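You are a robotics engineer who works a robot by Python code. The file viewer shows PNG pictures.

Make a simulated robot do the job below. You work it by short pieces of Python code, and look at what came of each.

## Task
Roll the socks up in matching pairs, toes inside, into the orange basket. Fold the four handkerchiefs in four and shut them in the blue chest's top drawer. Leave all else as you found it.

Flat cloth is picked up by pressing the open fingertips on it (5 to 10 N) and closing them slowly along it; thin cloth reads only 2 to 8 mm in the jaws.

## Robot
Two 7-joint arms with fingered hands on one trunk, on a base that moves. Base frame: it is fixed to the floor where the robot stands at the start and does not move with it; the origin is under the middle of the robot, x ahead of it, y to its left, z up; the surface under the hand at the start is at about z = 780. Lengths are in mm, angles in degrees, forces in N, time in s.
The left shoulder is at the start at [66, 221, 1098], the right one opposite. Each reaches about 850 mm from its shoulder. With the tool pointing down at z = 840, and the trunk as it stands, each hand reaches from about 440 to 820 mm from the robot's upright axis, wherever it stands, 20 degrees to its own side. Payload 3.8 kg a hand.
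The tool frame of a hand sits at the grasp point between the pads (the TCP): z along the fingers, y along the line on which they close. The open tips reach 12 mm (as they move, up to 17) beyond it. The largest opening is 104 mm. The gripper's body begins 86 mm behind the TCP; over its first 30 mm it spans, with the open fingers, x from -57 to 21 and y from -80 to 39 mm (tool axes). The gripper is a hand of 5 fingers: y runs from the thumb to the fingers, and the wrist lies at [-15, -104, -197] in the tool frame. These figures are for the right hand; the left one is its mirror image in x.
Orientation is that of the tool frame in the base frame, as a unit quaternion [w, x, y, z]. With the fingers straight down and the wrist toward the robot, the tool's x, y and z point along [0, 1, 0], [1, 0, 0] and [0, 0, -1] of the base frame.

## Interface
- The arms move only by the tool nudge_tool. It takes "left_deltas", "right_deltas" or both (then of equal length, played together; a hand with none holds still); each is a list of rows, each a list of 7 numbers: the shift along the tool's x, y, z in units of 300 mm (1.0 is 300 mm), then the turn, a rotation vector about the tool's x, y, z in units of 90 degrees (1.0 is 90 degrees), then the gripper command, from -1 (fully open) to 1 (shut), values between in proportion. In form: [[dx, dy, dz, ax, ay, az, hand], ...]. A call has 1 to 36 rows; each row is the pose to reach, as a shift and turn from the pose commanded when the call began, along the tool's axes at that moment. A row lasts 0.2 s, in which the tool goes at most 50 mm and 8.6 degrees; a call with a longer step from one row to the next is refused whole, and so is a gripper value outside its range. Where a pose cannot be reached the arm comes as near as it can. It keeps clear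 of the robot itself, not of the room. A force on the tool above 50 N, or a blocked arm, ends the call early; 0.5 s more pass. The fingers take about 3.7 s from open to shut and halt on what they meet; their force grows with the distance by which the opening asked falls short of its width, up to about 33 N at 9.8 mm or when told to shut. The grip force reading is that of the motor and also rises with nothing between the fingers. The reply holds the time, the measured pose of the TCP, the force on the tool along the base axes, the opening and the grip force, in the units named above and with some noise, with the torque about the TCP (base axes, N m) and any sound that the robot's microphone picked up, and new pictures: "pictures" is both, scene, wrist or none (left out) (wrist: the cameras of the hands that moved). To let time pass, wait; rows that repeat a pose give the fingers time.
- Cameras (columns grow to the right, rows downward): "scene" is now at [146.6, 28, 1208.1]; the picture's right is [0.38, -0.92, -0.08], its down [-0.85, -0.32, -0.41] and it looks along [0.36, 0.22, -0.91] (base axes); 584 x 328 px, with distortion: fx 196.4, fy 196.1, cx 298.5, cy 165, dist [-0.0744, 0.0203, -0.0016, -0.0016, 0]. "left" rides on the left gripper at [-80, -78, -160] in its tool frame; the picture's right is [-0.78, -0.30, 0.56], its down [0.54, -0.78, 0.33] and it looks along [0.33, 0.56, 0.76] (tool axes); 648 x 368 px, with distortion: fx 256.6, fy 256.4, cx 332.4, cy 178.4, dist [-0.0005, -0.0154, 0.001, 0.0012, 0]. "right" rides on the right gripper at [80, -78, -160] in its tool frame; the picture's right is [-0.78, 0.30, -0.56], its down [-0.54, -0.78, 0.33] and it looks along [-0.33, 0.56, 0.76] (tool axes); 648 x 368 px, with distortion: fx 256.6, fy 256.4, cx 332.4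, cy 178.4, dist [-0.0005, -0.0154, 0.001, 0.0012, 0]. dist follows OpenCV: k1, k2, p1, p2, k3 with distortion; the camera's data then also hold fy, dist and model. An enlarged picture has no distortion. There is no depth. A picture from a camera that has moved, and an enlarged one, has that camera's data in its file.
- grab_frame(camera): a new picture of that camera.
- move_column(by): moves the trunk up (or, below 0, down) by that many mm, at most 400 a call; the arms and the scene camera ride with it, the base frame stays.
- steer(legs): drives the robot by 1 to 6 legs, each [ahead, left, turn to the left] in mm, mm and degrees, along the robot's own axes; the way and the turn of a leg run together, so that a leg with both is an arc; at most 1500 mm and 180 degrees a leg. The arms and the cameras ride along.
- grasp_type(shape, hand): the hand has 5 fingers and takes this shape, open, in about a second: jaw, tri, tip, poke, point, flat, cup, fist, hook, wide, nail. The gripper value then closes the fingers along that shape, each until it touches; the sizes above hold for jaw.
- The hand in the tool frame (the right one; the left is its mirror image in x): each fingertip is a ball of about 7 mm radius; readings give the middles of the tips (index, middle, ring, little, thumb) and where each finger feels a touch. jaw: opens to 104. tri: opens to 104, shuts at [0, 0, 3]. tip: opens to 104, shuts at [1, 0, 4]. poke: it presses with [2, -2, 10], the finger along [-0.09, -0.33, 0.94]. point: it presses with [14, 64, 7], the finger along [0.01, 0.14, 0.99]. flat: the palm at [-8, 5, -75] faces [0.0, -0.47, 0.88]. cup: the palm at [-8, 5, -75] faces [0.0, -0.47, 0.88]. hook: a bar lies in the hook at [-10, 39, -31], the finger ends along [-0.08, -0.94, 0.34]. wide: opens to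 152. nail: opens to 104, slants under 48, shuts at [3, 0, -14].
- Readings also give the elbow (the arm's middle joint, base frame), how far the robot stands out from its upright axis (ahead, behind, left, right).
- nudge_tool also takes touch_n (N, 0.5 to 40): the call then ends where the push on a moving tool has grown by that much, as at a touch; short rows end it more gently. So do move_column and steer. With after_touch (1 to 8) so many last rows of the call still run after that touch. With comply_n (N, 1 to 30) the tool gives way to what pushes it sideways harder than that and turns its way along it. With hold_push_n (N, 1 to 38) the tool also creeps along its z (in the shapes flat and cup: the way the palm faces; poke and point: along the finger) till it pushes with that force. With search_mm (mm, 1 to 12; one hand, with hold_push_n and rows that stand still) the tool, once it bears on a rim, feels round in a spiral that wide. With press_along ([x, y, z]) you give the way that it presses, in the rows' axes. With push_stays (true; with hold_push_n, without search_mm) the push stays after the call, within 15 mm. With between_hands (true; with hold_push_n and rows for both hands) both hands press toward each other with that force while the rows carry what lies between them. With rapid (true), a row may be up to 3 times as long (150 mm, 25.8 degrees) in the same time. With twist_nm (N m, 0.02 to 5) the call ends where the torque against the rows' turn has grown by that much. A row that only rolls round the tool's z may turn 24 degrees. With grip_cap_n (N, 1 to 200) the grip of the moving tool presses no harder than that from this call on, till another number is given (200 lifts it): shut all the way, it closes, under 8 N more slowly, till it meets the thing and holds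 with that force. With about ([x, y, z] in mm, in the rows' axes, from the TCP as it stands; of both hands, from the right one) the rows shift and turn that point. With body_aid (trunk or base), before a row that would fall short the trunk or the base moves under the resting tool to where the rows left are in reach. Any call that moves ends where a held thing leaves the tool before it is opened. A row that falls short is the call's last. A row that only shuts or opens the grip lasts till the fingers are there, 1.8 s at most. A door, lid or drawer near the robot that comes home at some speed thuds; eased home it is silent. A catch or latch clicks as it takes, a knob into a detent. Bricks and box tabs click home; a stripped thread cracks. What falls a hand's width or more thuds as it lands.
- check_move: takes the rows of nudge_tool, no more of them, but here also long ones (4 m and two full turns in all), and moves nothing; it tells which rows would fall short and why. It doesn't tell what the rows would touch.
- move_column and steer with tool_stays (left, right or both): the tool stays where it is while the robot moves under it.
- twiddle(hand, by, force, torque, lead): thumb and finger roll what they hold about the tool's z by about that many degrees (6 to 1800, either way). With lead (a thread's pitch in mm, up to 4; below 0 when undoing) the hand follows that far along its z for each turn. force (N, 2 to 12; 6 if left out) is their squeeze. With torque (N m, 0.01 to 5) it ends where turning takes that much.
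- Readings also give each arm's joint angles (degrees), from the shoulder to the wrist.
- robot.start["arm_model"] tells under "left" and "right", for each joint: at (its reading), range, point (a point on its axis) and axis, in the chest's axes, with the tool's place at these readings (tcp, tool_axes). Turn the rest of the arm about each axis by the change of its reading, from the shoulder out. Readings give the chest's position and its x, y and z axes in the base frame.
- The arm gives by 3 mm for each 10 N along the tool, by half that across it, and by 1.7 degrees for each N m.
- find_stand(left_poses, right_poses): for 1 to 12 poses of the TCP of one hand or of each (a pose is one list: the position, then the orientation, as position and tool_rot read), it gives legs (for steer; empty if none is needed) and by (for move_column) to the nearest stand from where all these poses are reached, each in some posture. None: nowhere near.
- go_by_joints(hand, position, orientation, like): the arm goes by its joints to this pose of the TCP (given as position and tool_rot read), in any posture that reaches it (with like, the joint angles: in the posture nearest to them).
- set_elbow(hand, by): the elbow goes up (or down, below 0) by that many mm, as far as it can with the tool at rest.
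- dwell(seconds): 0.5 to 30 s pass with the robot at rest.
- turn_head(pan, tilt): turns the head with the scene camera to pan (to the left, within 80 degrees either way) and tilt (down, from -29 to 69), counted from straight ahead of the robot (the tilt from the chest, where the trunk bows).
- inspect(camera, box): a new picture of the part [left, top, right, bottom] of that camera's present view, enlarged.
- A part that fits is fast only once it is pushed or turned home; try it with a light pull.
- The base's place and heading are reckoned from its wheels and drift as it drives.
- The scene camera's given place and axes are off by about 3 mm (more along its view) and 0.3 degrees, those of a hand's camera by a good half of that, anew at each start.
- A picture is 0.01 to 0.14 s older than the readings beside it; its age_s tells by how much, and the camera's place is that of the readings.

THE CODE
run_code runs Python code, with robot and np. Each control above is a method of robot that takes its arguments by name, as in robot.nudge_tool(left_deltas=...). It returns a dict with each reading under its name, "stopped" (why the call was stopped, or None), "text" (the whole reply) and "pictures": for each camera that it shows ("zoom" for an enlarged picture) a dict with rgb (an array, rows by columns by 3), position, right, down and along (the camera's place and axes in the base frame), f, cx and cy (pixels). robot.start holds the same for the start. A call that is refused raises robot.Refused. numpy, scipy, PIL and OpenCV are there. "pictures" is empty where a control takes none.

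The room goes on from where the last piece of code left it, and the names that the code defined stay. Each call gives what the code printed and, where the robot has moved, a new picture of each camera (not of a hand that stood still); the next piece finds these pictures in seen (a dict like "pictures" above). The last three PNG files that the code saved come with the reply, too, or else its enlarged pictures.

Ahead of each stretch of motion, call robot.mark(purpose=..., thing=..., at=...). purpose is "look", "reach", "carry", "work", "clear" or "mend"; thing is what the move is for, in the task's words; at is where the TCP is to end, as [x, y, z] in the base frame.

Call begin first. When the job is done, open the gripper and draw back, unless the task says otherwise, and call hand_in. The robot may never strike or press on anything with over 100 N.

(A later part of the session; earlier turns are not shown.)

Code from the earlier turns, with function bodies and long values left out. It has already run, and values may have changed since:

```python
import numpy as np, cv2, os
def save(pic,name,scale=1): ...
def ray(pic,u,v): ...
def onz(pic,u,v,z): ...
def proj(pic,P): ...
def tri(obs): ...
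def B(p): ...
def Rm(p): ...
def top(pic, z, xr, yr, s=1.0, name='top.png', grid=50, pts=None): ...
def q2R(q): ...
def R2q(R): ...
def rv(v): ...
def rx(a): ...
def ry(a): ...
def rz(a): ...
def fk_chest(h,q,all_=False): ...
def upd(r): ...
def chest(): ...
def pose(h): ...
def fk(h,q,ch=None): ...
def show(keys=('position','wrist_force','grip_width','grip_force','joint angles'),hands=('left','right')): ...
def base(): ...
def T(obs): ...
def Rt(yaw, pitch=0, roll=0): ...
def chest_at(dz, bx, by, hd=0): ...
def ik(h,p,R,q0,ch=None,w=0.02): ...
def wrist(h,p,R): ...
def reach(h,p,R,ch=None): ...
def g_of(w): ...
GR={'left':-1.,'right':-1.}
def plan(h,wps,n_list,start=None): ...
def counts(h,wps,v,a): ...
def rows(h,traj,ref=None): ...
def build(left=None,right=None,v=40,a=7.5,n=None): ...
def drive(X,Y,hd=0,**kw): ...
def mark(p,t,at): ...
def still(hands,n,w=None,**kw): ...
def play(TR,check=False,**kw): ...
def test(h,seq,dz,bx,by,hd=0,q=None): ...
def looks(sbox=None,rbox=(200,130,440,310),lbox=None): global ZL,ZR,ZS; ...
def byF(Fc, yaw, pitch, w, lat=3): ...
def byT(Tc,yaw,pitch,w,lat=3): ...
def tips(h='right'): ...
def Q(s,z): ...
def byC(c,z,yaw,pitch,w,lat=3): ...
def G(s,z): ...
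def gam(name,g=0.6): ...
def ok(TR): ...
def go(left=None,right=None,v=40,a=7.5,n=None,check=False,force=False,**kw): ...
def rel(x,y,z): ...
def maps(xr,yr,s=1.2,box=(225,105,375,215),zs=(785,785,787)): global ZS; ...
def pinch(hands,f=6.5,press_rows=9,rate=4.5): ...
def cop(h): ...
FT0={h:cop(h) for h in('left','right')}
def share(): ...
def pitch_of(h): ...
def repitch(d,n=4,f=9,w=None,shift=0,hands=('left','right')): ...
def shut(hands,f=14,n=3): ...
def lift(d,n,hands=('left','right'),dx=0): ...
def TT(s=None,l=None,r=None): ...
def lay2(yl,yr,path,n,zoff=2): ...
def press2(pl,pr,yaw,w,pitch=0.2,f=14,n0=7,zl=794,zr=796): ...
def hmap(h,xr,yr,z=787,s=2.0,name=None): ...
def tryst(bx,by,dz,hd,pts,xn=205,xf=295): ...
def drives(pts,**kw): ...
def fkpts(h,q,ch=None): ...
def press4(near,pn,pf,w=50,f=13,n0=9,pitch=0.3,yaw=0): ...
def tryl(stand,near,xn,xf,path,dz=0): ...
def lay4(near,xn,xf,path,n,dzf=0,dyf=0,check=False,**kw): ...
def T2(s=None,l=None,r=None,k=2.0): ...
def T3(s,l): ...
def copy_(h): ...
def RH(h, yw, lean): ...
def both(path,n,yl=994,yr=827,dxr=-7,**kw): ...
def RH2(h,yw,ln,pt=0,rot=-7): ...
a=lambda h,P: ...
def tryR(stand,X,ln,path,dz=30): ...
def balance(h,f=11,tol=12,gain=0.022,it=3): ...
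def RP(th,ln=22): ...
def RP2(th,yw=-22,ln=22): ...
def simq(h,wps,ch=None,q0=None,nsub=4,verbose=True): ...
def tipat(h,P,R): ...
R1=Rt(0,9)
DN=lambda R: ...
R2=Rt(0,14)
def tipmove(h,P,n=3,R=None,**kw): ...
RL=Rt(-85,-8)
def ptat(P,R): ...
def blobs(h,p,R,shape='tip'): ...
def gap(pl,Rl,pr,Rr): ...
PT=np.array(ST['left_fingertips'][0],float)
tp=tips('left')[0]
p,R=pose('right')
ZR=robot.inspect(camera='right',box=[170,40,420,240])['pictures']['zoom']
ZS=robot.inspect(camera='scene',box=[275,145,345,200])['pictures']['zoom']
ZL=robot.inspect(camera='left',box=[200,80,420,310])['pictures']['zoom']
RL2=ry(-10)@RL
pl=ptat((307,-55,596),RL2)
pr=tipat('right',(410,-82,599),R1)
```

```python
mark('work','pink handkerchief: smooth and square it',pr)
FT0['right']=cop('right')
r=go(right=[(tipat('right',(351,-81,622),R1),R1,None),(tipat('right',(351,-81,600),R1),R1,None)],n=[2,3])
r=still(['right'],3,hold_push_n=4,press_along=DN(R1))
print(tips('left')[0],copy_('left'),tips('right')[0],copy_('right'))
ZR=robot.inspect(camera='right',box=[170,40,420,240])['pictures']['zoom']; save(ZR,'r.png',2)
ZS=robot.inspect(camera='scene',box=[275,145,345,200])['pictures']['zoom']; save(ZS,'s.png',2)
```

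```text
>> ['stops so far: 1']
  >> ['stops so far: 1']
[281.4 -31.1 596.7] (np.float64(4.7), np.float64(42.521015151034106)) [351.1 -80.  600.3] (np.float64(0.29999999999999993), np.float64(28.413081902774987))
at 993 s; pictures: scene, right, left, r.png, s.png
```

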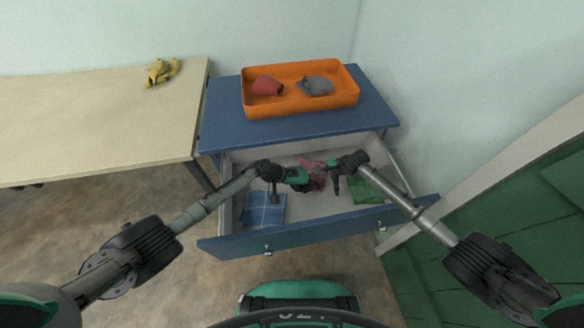

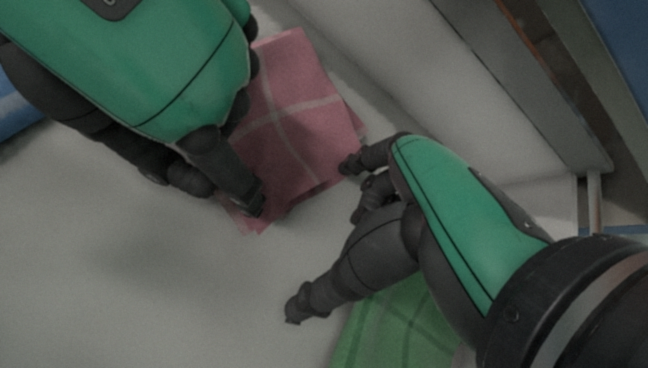

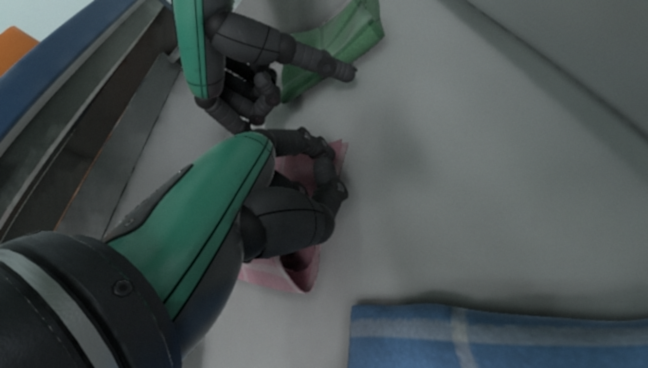

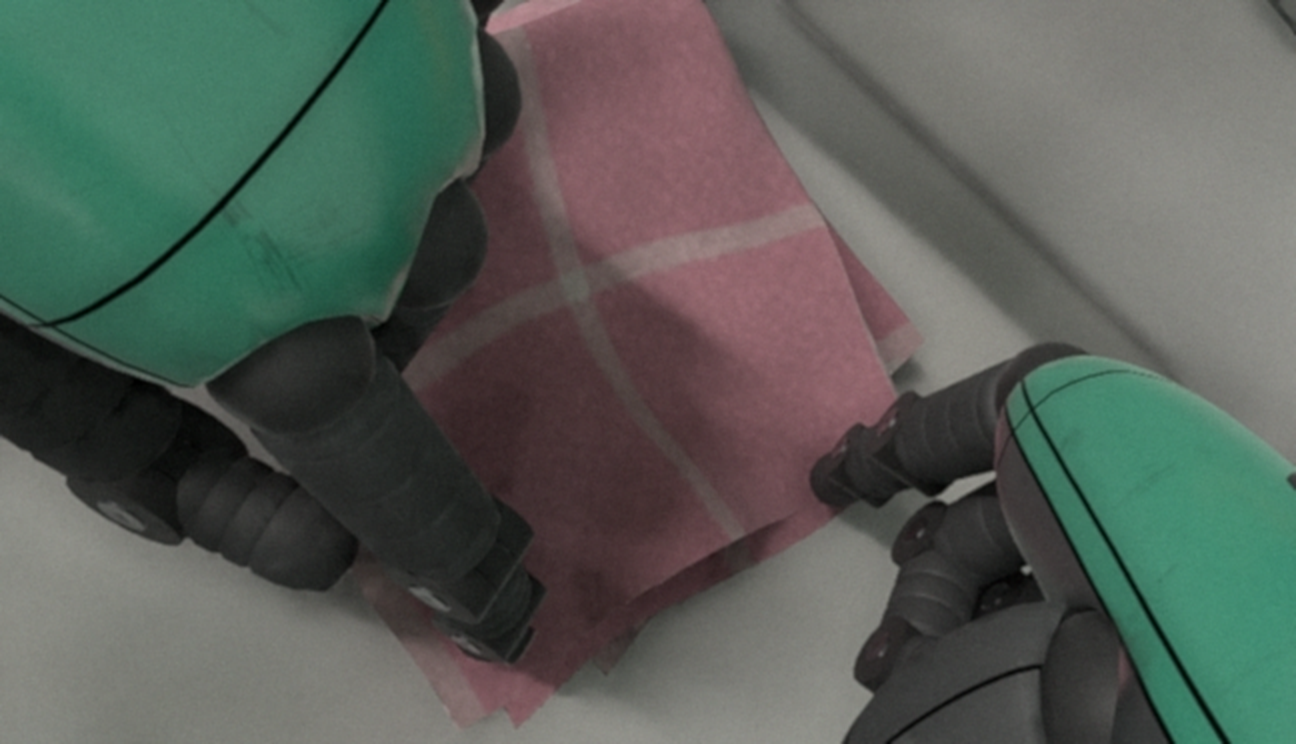

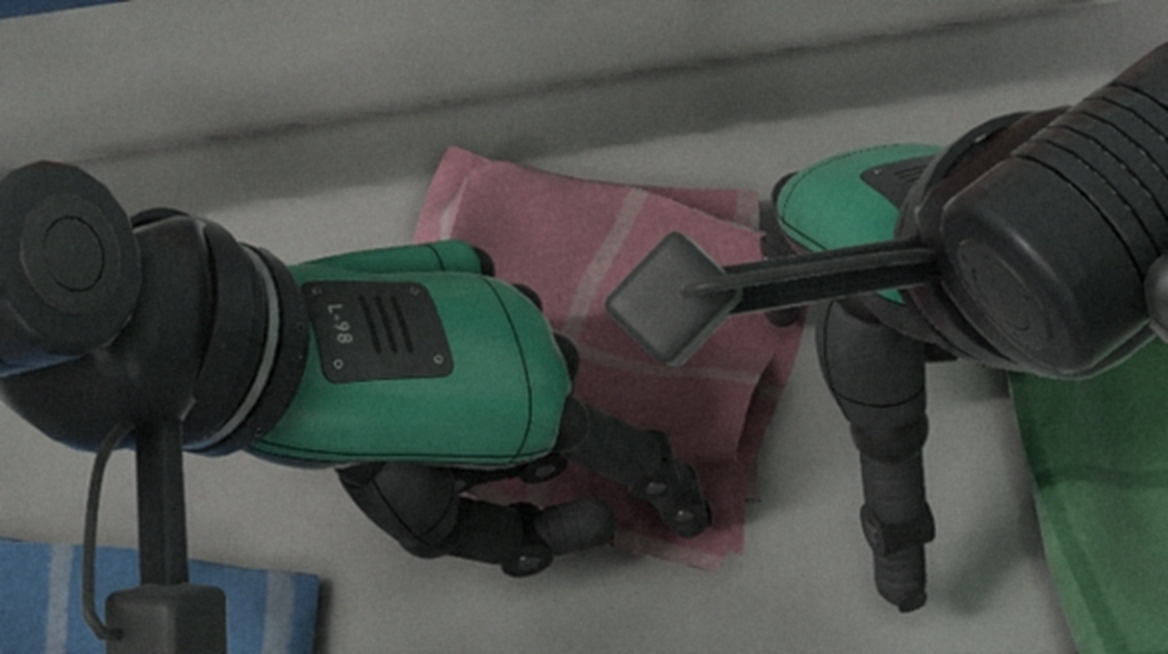

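```python
print(r['text'][-400:])
r=tipmove('right',tips('right')[0]+np.array([0,0,-2.2]),n=2)
print(tips('right')[0],copy_('right'))
pL,_=pose('left'); pR,_=pose('right'); tl=tips('left')[0]; tr=tips('right')[0]
if copy_('right')[0]<1.5:
    r=tipmove('right',tips('right')[0]+np.array([0,0,-1.5]),n=2); print(tips('right')[0],copy_('right')); pR,_=pose('right')
zl=(pL+pose('left')[1]@PT)[2]
RLm=ry(-5)@RL
r=go(left=[(ptat((284,-34,zl),RL),RL,None),(ptat((294,-44,zl),RLm),RLm,None)],right=[(pR+np.array([14,-5,0]),R1,None),(pR+np.array([36,-6,0]),R1,None)],n=[3,4],hold_push_n=4.5)
print(tips('left')[0],copy_('left'),tips('right')[0],copy_('right'))
ZR=robot.inspect(camera='right',box=[170,40,420,260])['pictures']['zoom']; save(ZR,'r.png',2)
ZS=robot.inspect(camera='scene',box=[275,145,345,200])['pictures']['zoom']; save(ZS,'s.png',2)
```

```text
ht_elbow: [-13.0, -219.0, 886.1]
right joints allow a turn about the tool's z of: [90.0, -80.0]
trunk travel left (down, up): [-210.0, 247.0]
robot x, y, heading: [-236.8, 70.1, 7.1]
stands out: [600.0, 380.0, 360.0, 400.0]
chest position: [-224.0, 73.0, 1136.5]
chest axes: [[0.9796, 0.1225, -0.1593], [-0.1241, 0.9923, -0.0001], [0.1581, 0.0198, 0.9872]]
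head pan, tilt: [0.1, 45.0]
stops so far: 1
  >> ['stops so far: 1']
[351.6 -81.5 600.3] (np.float64(1.8000000000000003), np.float64(66.14422390708458))
  >> ['stops so far: 1']
[294.7 -41.2 596.9] (np.float64(3.1), np.float64(8.77440537913433)) [385.8 -86.5 598.5] (np.float64(5.8999999999999995), np.float64(45.24265511393884))
at 997 s; pictures: scene, right, left, r.png, s.png
```

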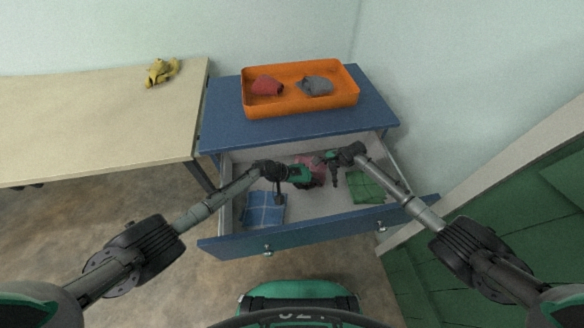

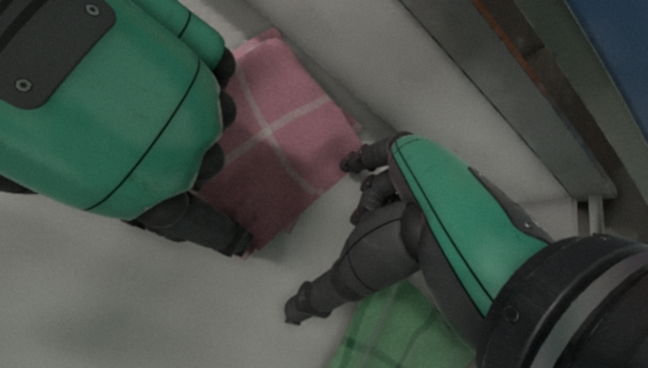

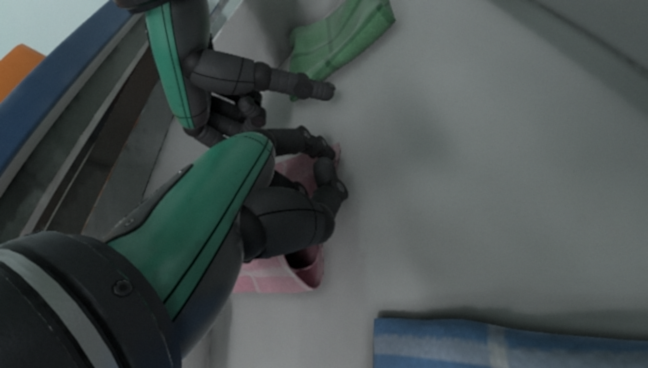

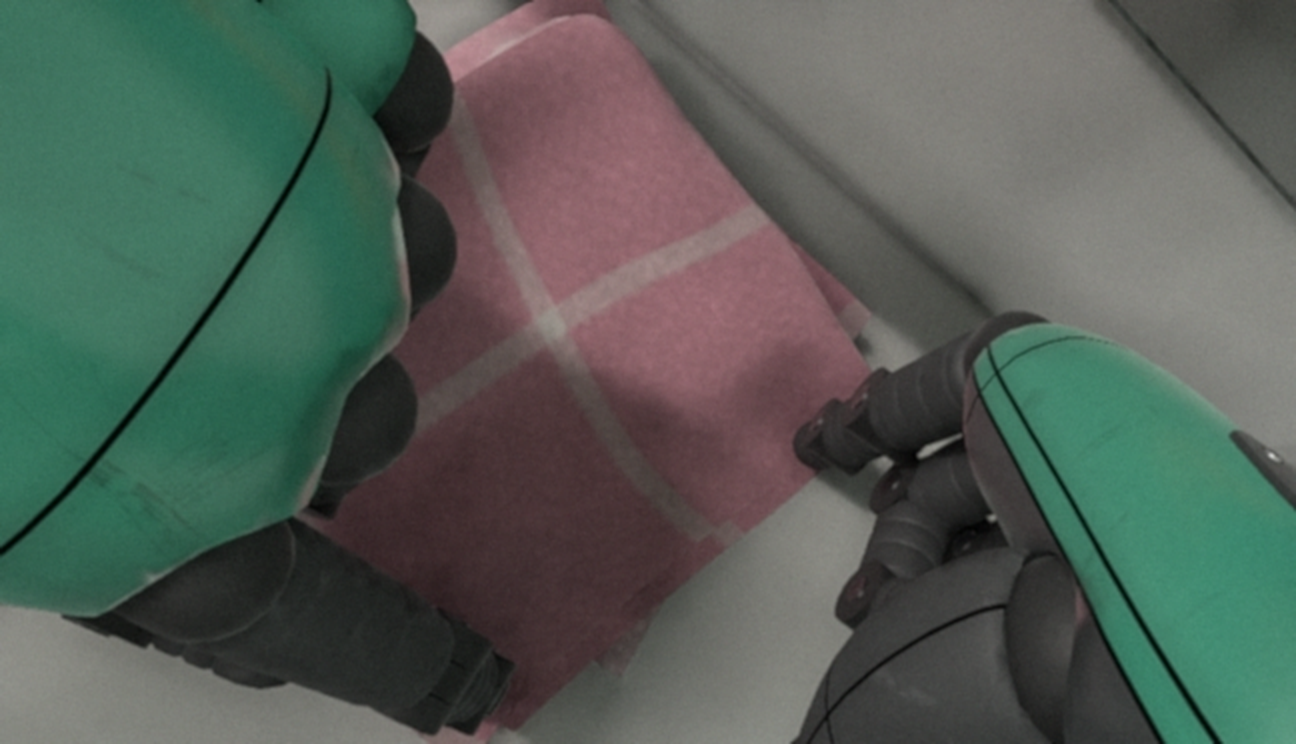

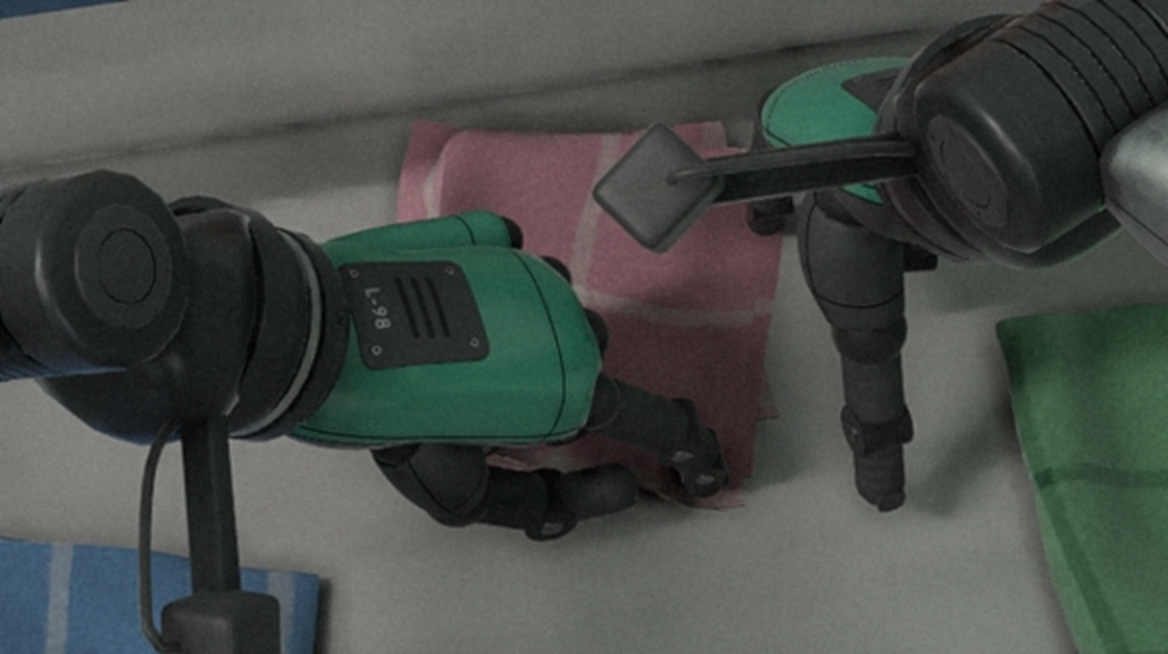

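```python
mark('clear','pink handkerchief',(290,120,680))
pL,RLc=pose('left'); pR,_=pose('right')
r=go(left=[(pL+np.array([0,2,14]),RLc,None),(pL+np.array([-25,70,80]),RL,None)],right=[(pR+np.array([-4,0,14]),R1,None),(pR+np.array([-50,-15,50]),R1,None)],n=[2,4])
ZR=robot.inspect(camera='right',box=[200,10,440,200])['pictures']['zoom']; save(ZR,'r.png',2)
ZS=robot.inspect(camera='scene',box=[275,145,345,200])['pictures']['zoom']; save(ZS,'s.png',2)
ZL=robot.inspect(camera='left',box=[250,60,420,250])['pictures']['zoom']; save(ZL,'l.png',2)
```

```text
>> ['stops so far: 1']
at 999 s; pictures: scene, right, left, r.png, s.png, l.png
```

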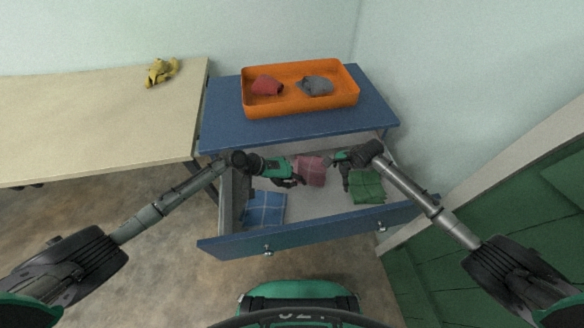

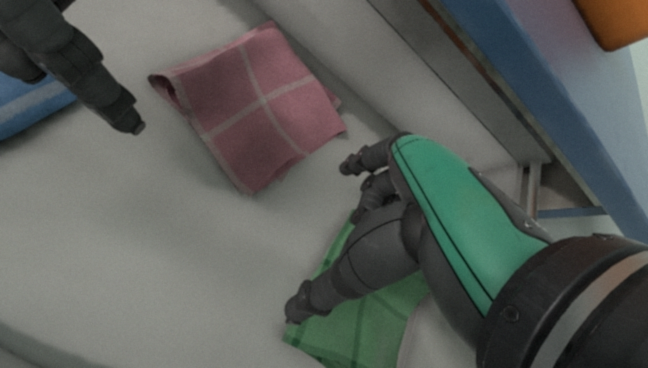

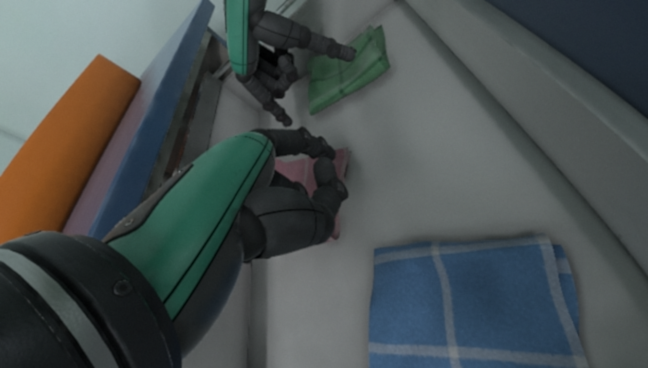

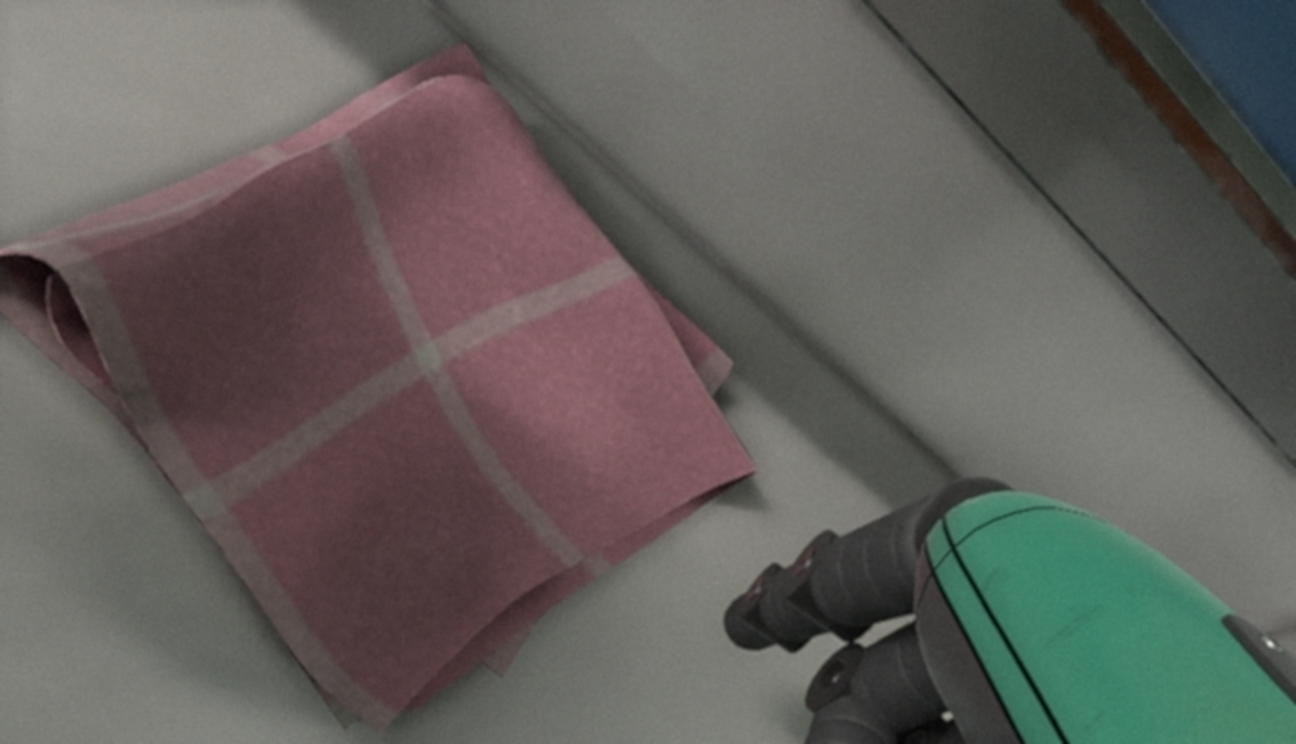

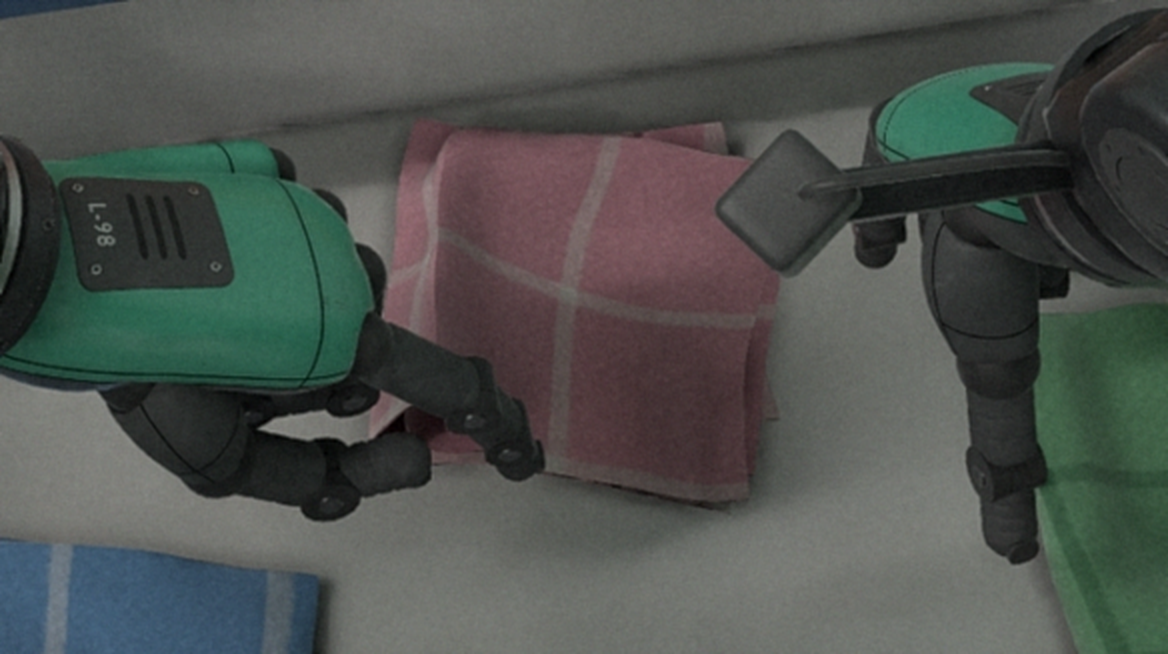

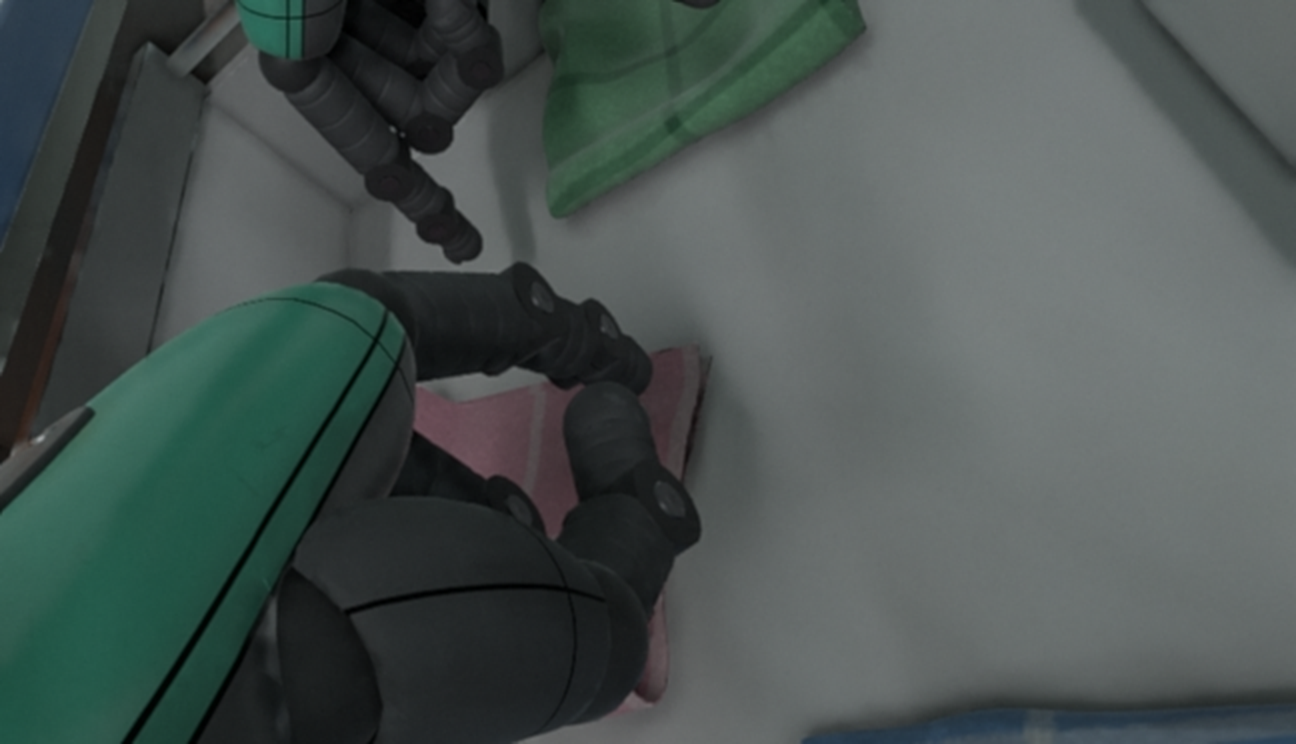

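```python
for nm,(u,v,z) in dict(A=(383,730,594),D=(347,730,591),C=(501,679,592),topfar=(755,472,608),botfar=(733,364,610),farleft=(466,44,608),loop=(60,262,632)).items():
    print(nm,Rm(onz(ZR,u/2,v/2,z)).round(0))
print(T([(ZS,749/2,498/2),(ZR,383/2,730/2),(ZL,697/2,347/2)]),T([(ZS,729/2,515/2),(ZR,347/2,730/2),(ZL,712/2,357/2)]))
```

```text
A [288. -52. 594.]
D [284. -46. 591.]
C [314. -71. 592.]
topfar [ 403. -102.  608.]
botfar [427. -81. 610.]
farleft [454.  25. 608.]
loop [323.  46. 632.]
(array([287.8, -55.4, 590.8]), [3.3, 2.6, 1.5]) (array([283.6, -48. , 590.2]), [3.0, 2.2, 1.7])
at 999 s; pictures: none, as the robot has not moved
```

```python
RL3=ry(-15)@Rt(-85,-4)
mark('work','pink handkerchief: pat the fold down',ptat((340,42,603),RL3))
pR,_=pose('right')
RR0=Rt(0,0)
wl=[(ptat((338,50,652),RL3),RL3,None),(ptat((340,46,625),RL3),RL3,None),(ptat((340,40,604),RL3),RL3,None)]
wr=[(pR+np.array([-10,-8,50]),R1,None),(pR+np.array([-15,-14,100]),R1,None),(pR+np.array([-20,-20,150]),Rt(0,5),None)]
simq('left',wl); simq('right',wr)
print([gap(a_[0],a_[1],b_[0],b_[1])[0] for a_,b_ in zip(wl,wr)])
r=go(left=wl,right=wr,n=[4,3,3])
print(tips('left')[0],copy_('left'))
ZR=robot.inspect(camera='right',box=[200,60,400,220])['pictures']['zoom']; save(ZR,'r.png',2)
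ZS=robot.inspect(camera='scene',box=[275,145,345,200])['pictures']['zoom']; save(ZS,'s.png',2)
ZL=robot.inspect(camera='left',box=[250,60,420,250])['pictures']['zoom']; save(ZL,'l.png',2)
```

```text
left [347. 116. 649.] err 0.0 0.0 q [ 39.  31. -50.  79.  68. -41. -58.] elbow [ 66. 449. 912.] wrist [303. 235. 833.]
left [349. 112. 622.] err 0.0 0.0 q [ 39.  28. -51.  73.  70. -38. -63.] elbow [ 66. 434. 905.] wrist [305. 231. 806.]
left [349. 106. 601.] err 0.0 0.0 q [ 39.  25. -51.  67.  72. -36. -68.] elbow [ 66. 419. 900.] wrist [305. 225. 785.]
right [ 271. -110.  708.] err 0.0 0.0 q [ 32.  33. -38.  99.  27. -71.  27.] elbow [-107. -248.  904.] wrist [ 199. -125.  919.]
right [ 266. -116.  758.] err 0.0 0.0 q [ 34.  36. -36. 106.  31. -78.  27.] elbow [-104. -261.  915.] wrist [ 194. -131.  969.]
right [ 261. -122.  808.] err 0.0 0.0 q [ 34.  39. -32. 114.  33. -81.  28.] elbow [-111. -276.  925.] wrist [ 174. -137. 1013.]
[(np.float64(151.0), 10, 10), (np.float64(179.0), 9, 10), (np.float64(217.0), 6, 10)]
  >> ['stops so far: 1']
[338.4  42.9 603.3] (np.float64(0.9), np.float64(-55.15050374435649))
at 1001 s; pictures: scene, right, left, r.png, s.png, l.png
```

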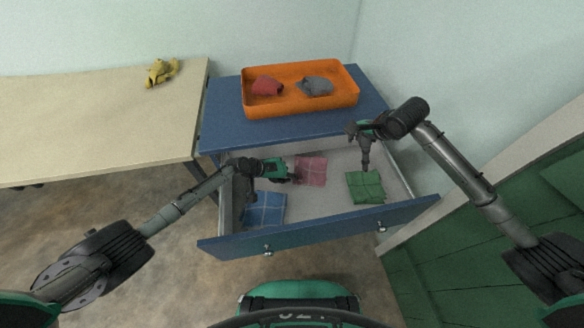

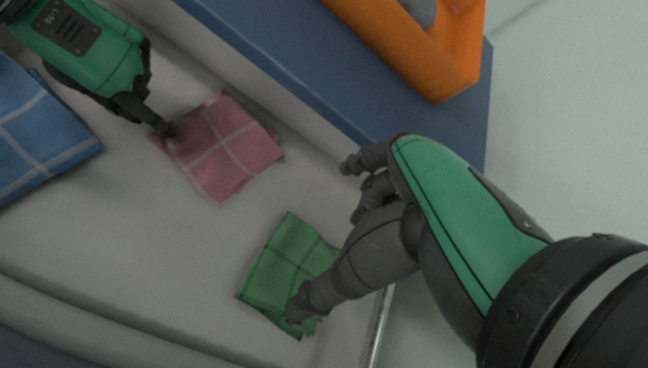

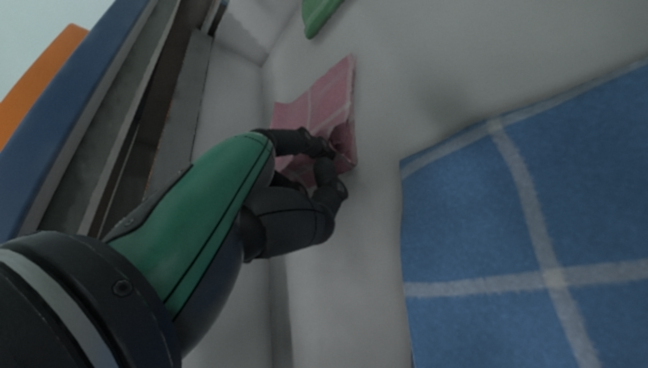

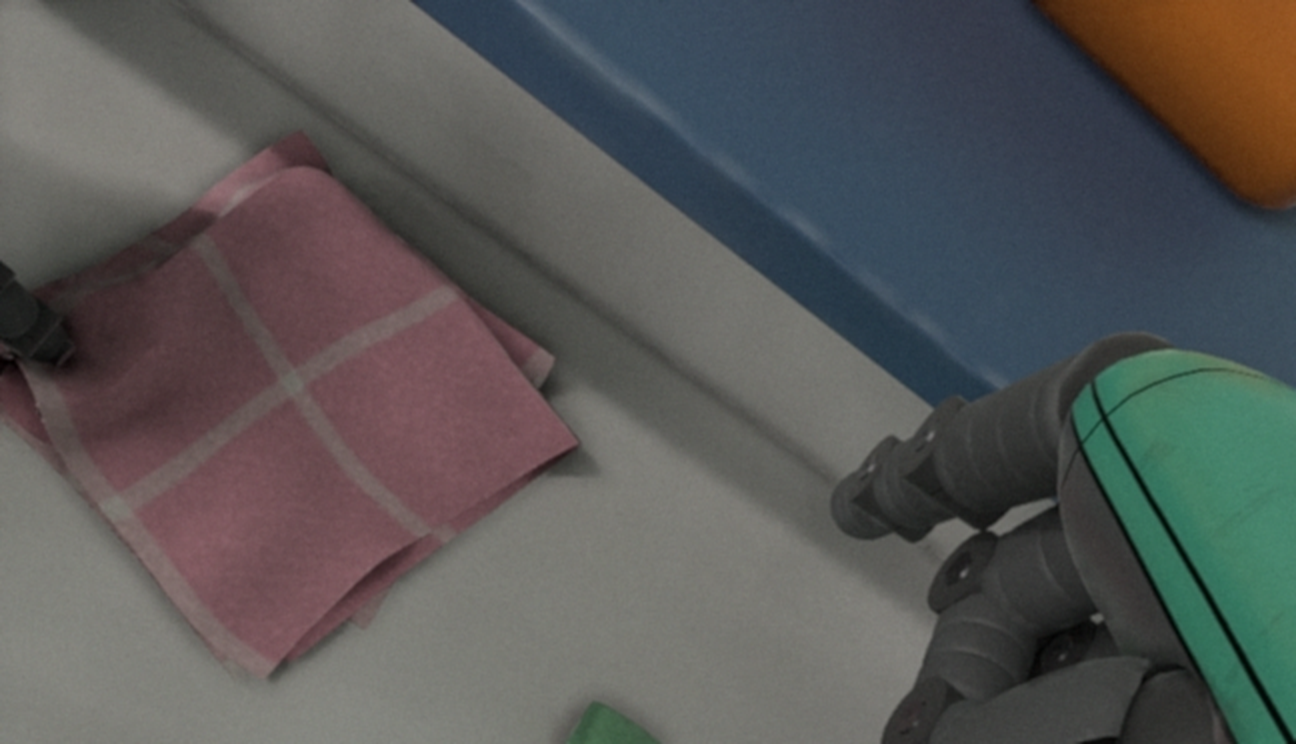

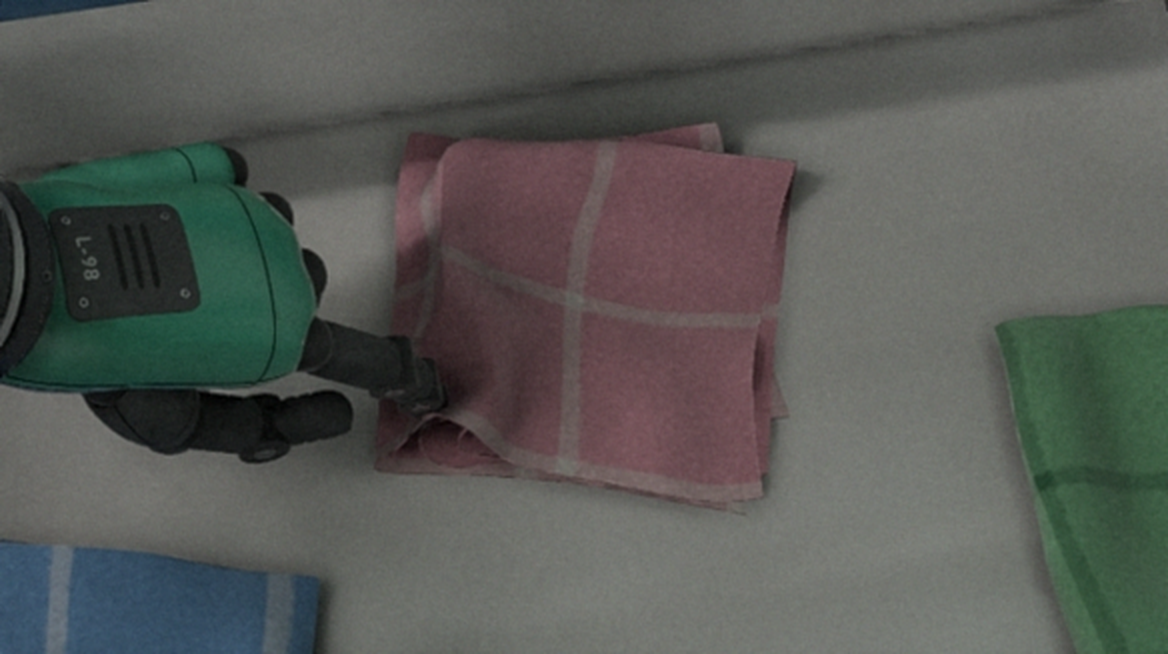

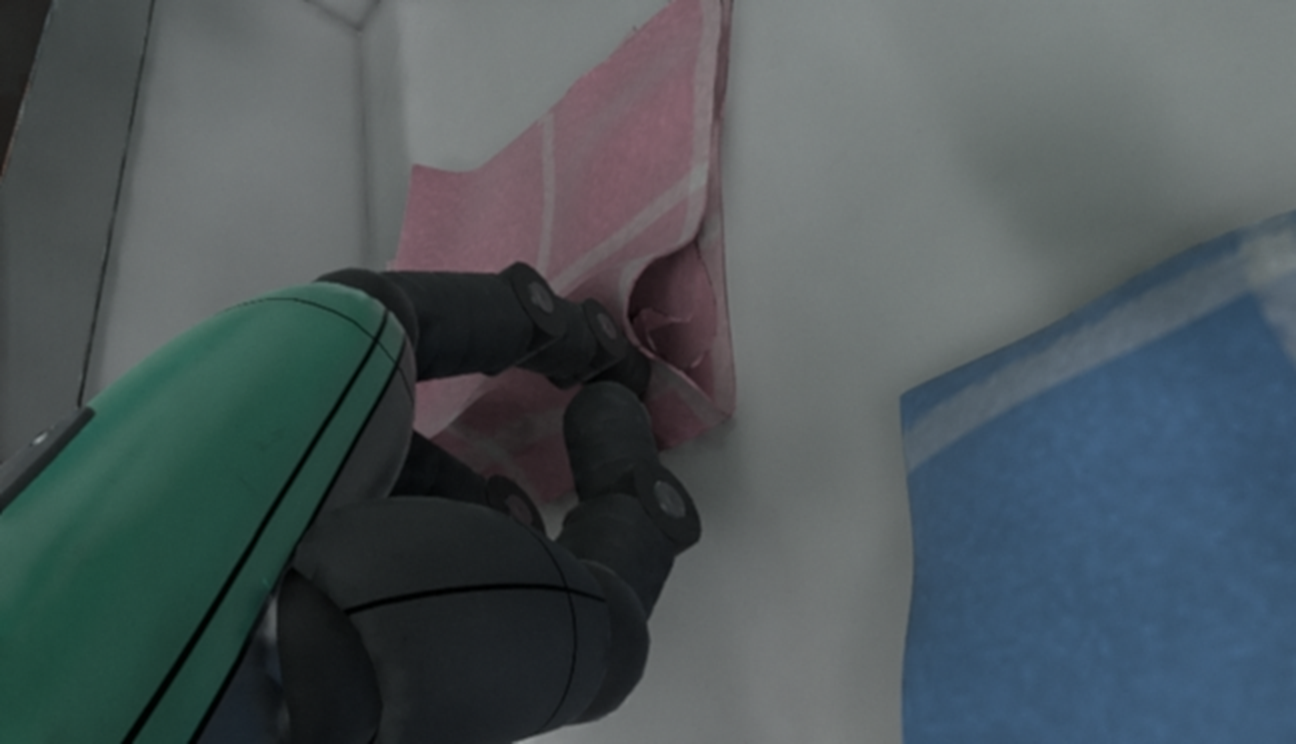

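```python
mark('clear','pink handkerchief',(300,230,860))
pL,RLc=pose('left')
r=go(left=[(pL+np.array([-2,10,40]),RLc,None),(np.array([305,170,760]),Rt(-75,0),None)],n=[3,4])
ZR=robot.inspect(camera='right',box=[135,70,305,220])['pictures']['zoom']; save(ZR,'r.png',2)
ZS=robot.inspect(camera='scene',box=[275,145,345,200])['pictures']['zoom']; save(ZS,'s.png',2)
ZL=robot.inspect(camera='left',box=[270,60,440,250])['pictures']['zoom']; save(ZL,'l.png',2)
```

```text
>> ['stops so far: 1']
at 1003 s; pictures: scene, left, r.png, s.png, l.png
```

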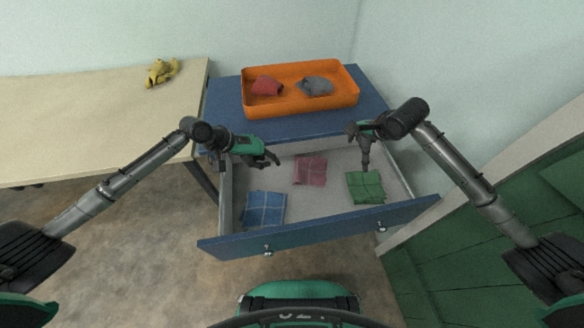

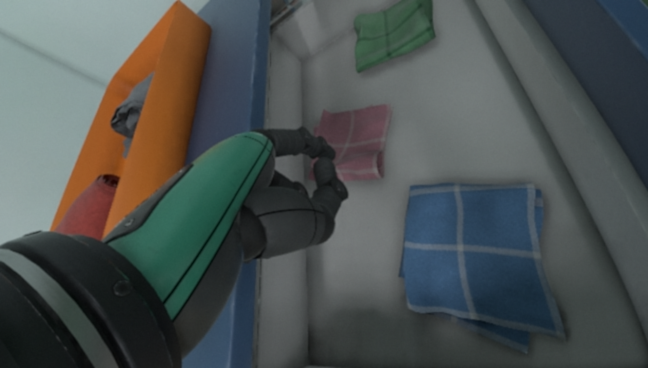

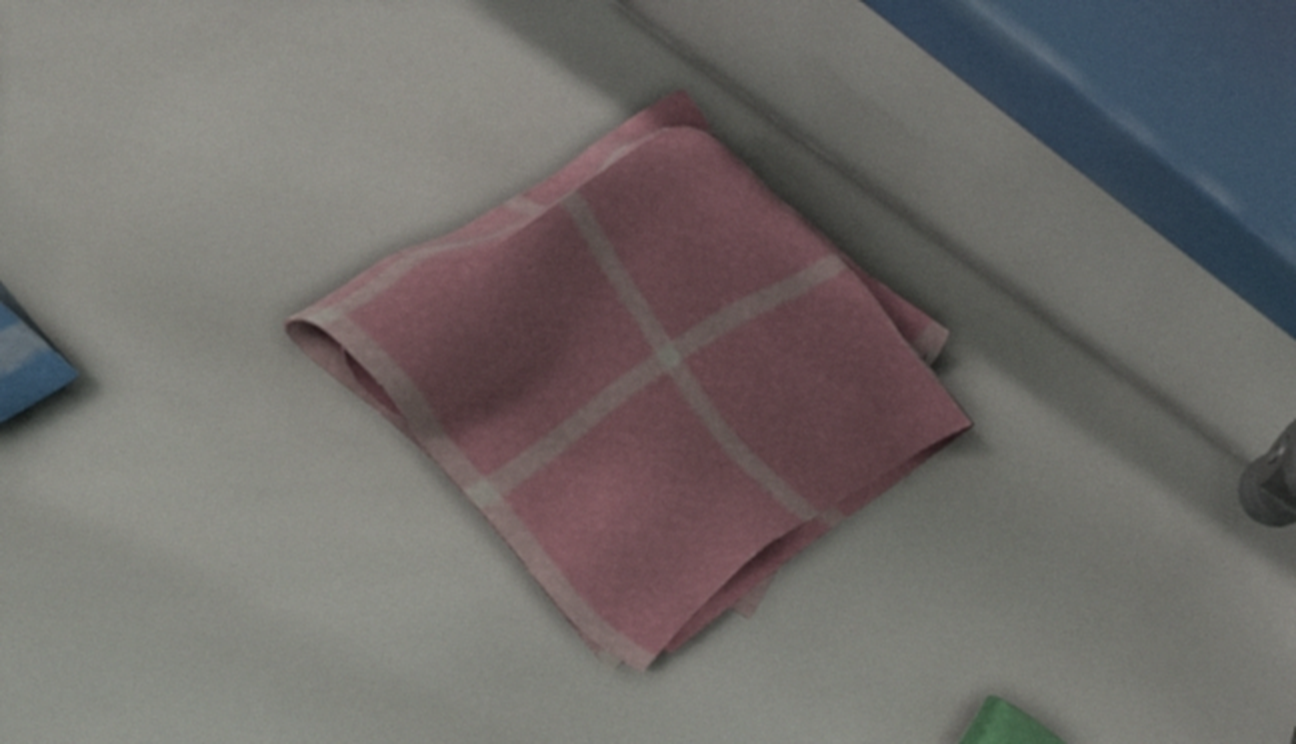

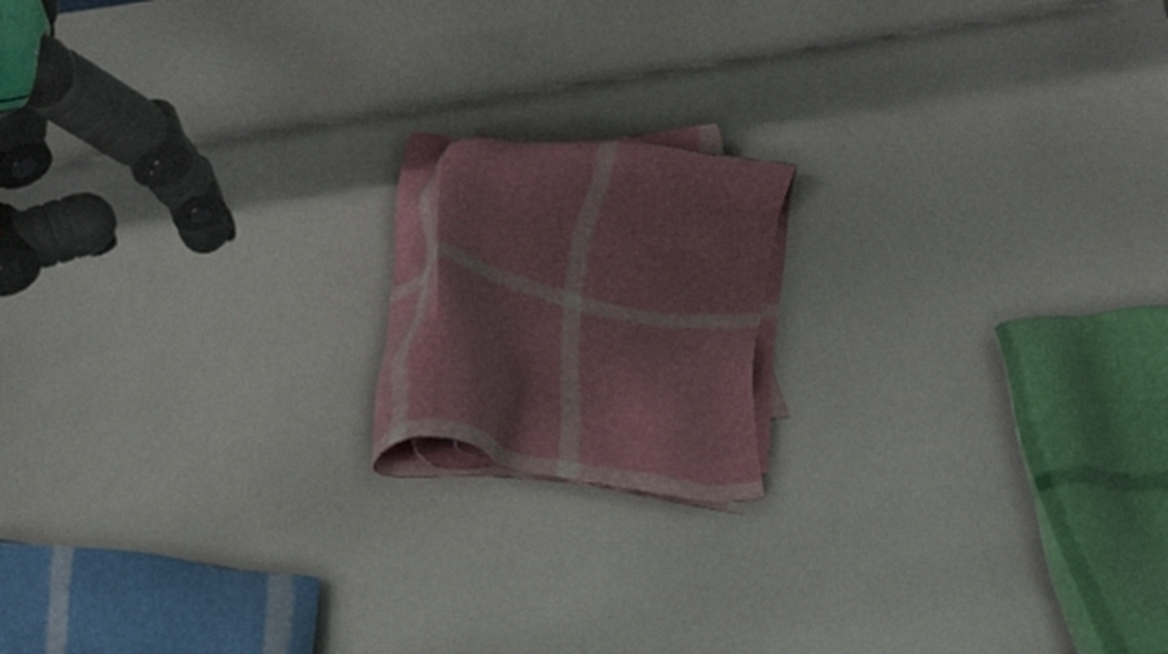

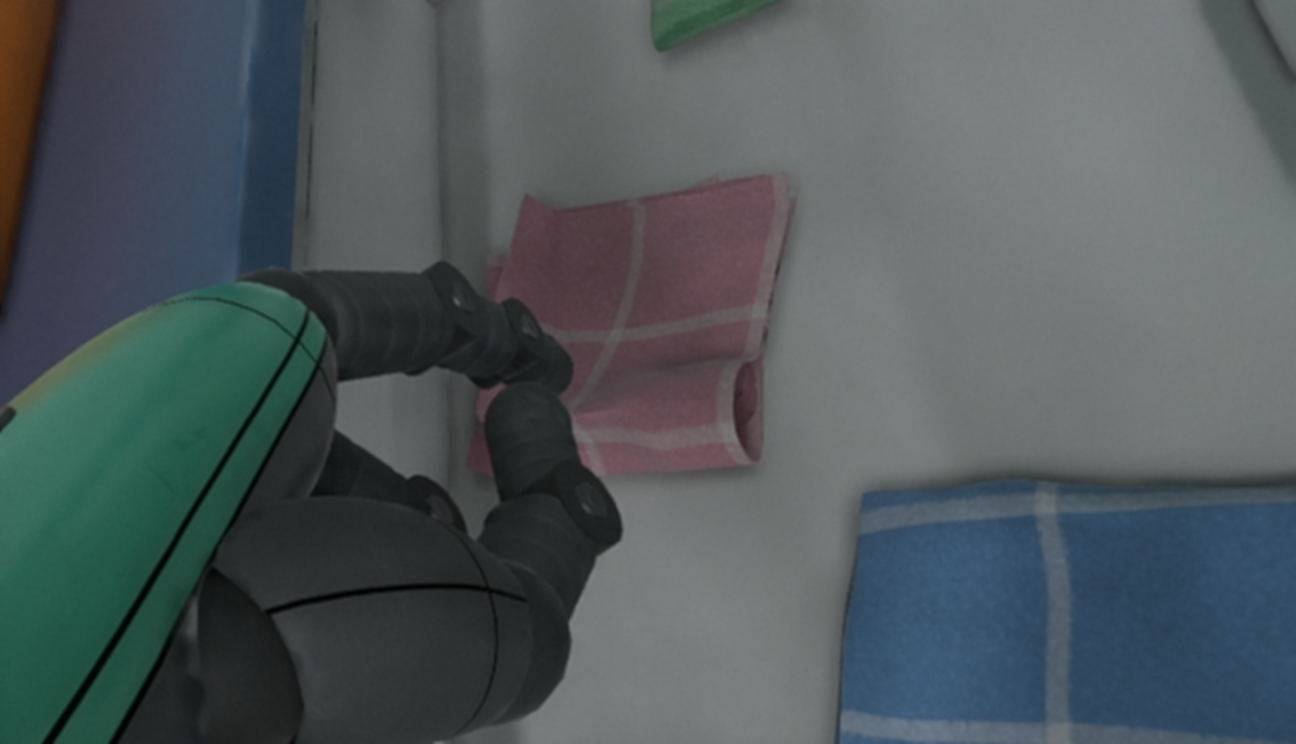

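```python
Z0=robot.inspect(camera='scene',box=[130,45,195,100])['pictures']['zoom']; save(Z0,'s.png',2)
print(pose('left')[0],pose('right')[0])
```

```text
[304.4 170.  759.8] [ 260.7 -122.6  807.3]
at 1003 s; pictures: s.png
```

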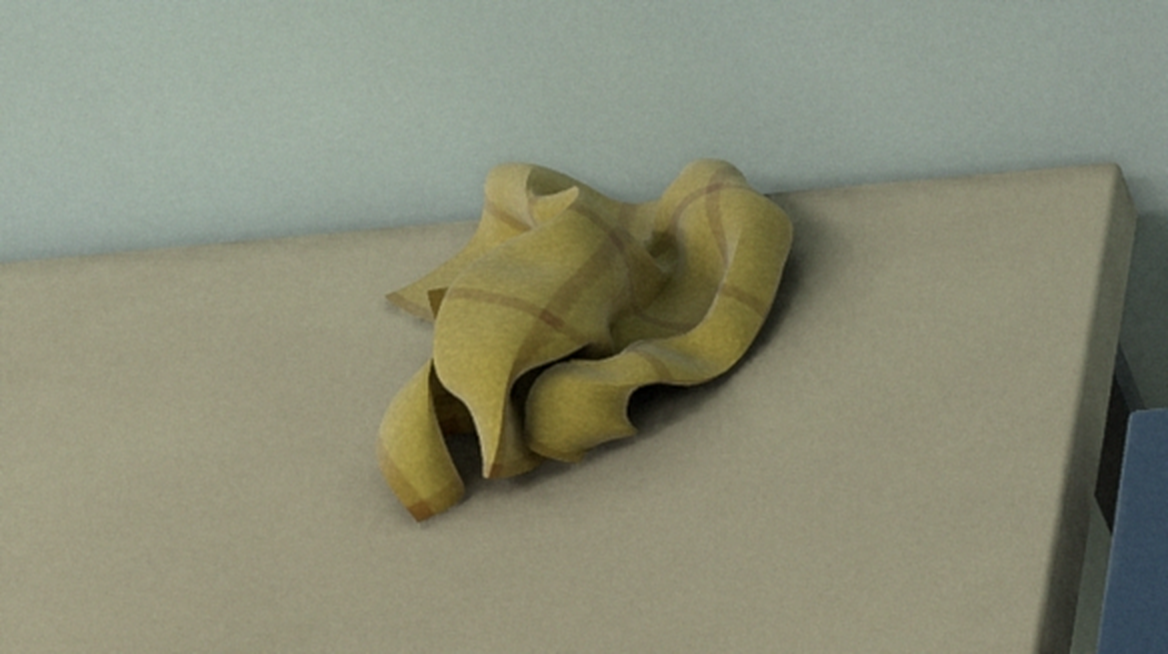

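```python
mark('reach','yellow handkerchief',(680,600,900))
wl=[((312,185,860),Rt(-55,0),None),((318,200,905),Rt(-40,0),None)]
wr=[((270,-125,870),Rt(-6,3),60),((280,-128,905),Rt(-12,0),50)]
simq('left',wl); simq('right',wr)
r=go(left=wl,right=wr,n=[3,3])
r=robot.grasp_type(shape='tip',hand='left'); upd(r); GR['left']=-1
r=drives([(-205,610,0),(138,780,0)])
show()
Z1=robot.inspect(camera='scene',box=[290,90,410,190])['pictures']['zoom']; save(Z1,'s.png',2)
```

```text
left [312. 185. 860.] err 0.0 0.0 q [ 44.  51. -38. 115.  61. -69.   2.] elbow [ 69. 533. 980.] wrist [ 264.  279. 1057.]
left [318. 200. 905.] err 0.0 0.0 q [ 46.  52. -35. 120.  55. -77.  20.] elbow [ 75. 536. 991.] wrist [ 248.  279. 1102.]
right [ 270. -125.  870.] err 0.0 0.0 q [ 40.  38. -30. 116.  32. -90.  34.] elbow [ -88. -275.  937.] wrist [ 175. -130. 1072.]
right [ 280. -128.  905.] err 0.0 0.0 q [ 44.  36. -30. 118.  29. -95.  39.] elbow [ -71. -271.  943.] wrist [ 175. -121. 1102.]
  >> ['stops so far: 1']
t 1011.6 stopped None base [129.4 780.2   0.4] chest [ 146.2  779.6 1136.9] tilt 9.1 travel [-210.0, 246.0]
left [629.1 945.1 904.9] z [-0.0, -0.0, -1.0] y [0.88, -0.47, -0.0] F [-0.  -0.3  0.7] w 97.3 gf 0.1 q [46.5, 51.9, -34.9, 120.2, 55.4, -76.7, 19.7]
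right [661.3 615.7 905.4] z [-0.0, 0.0, -1.0] y [1.0, 0.01, -0.0] F [0.  0.6 0.7] w 48.1 gf 0.1 q [43.5, 35.6, -29.9, 117.5, 29.0, -94.8, 39.0]
at 1012 s; pictures: scene, right, left, s.png
```

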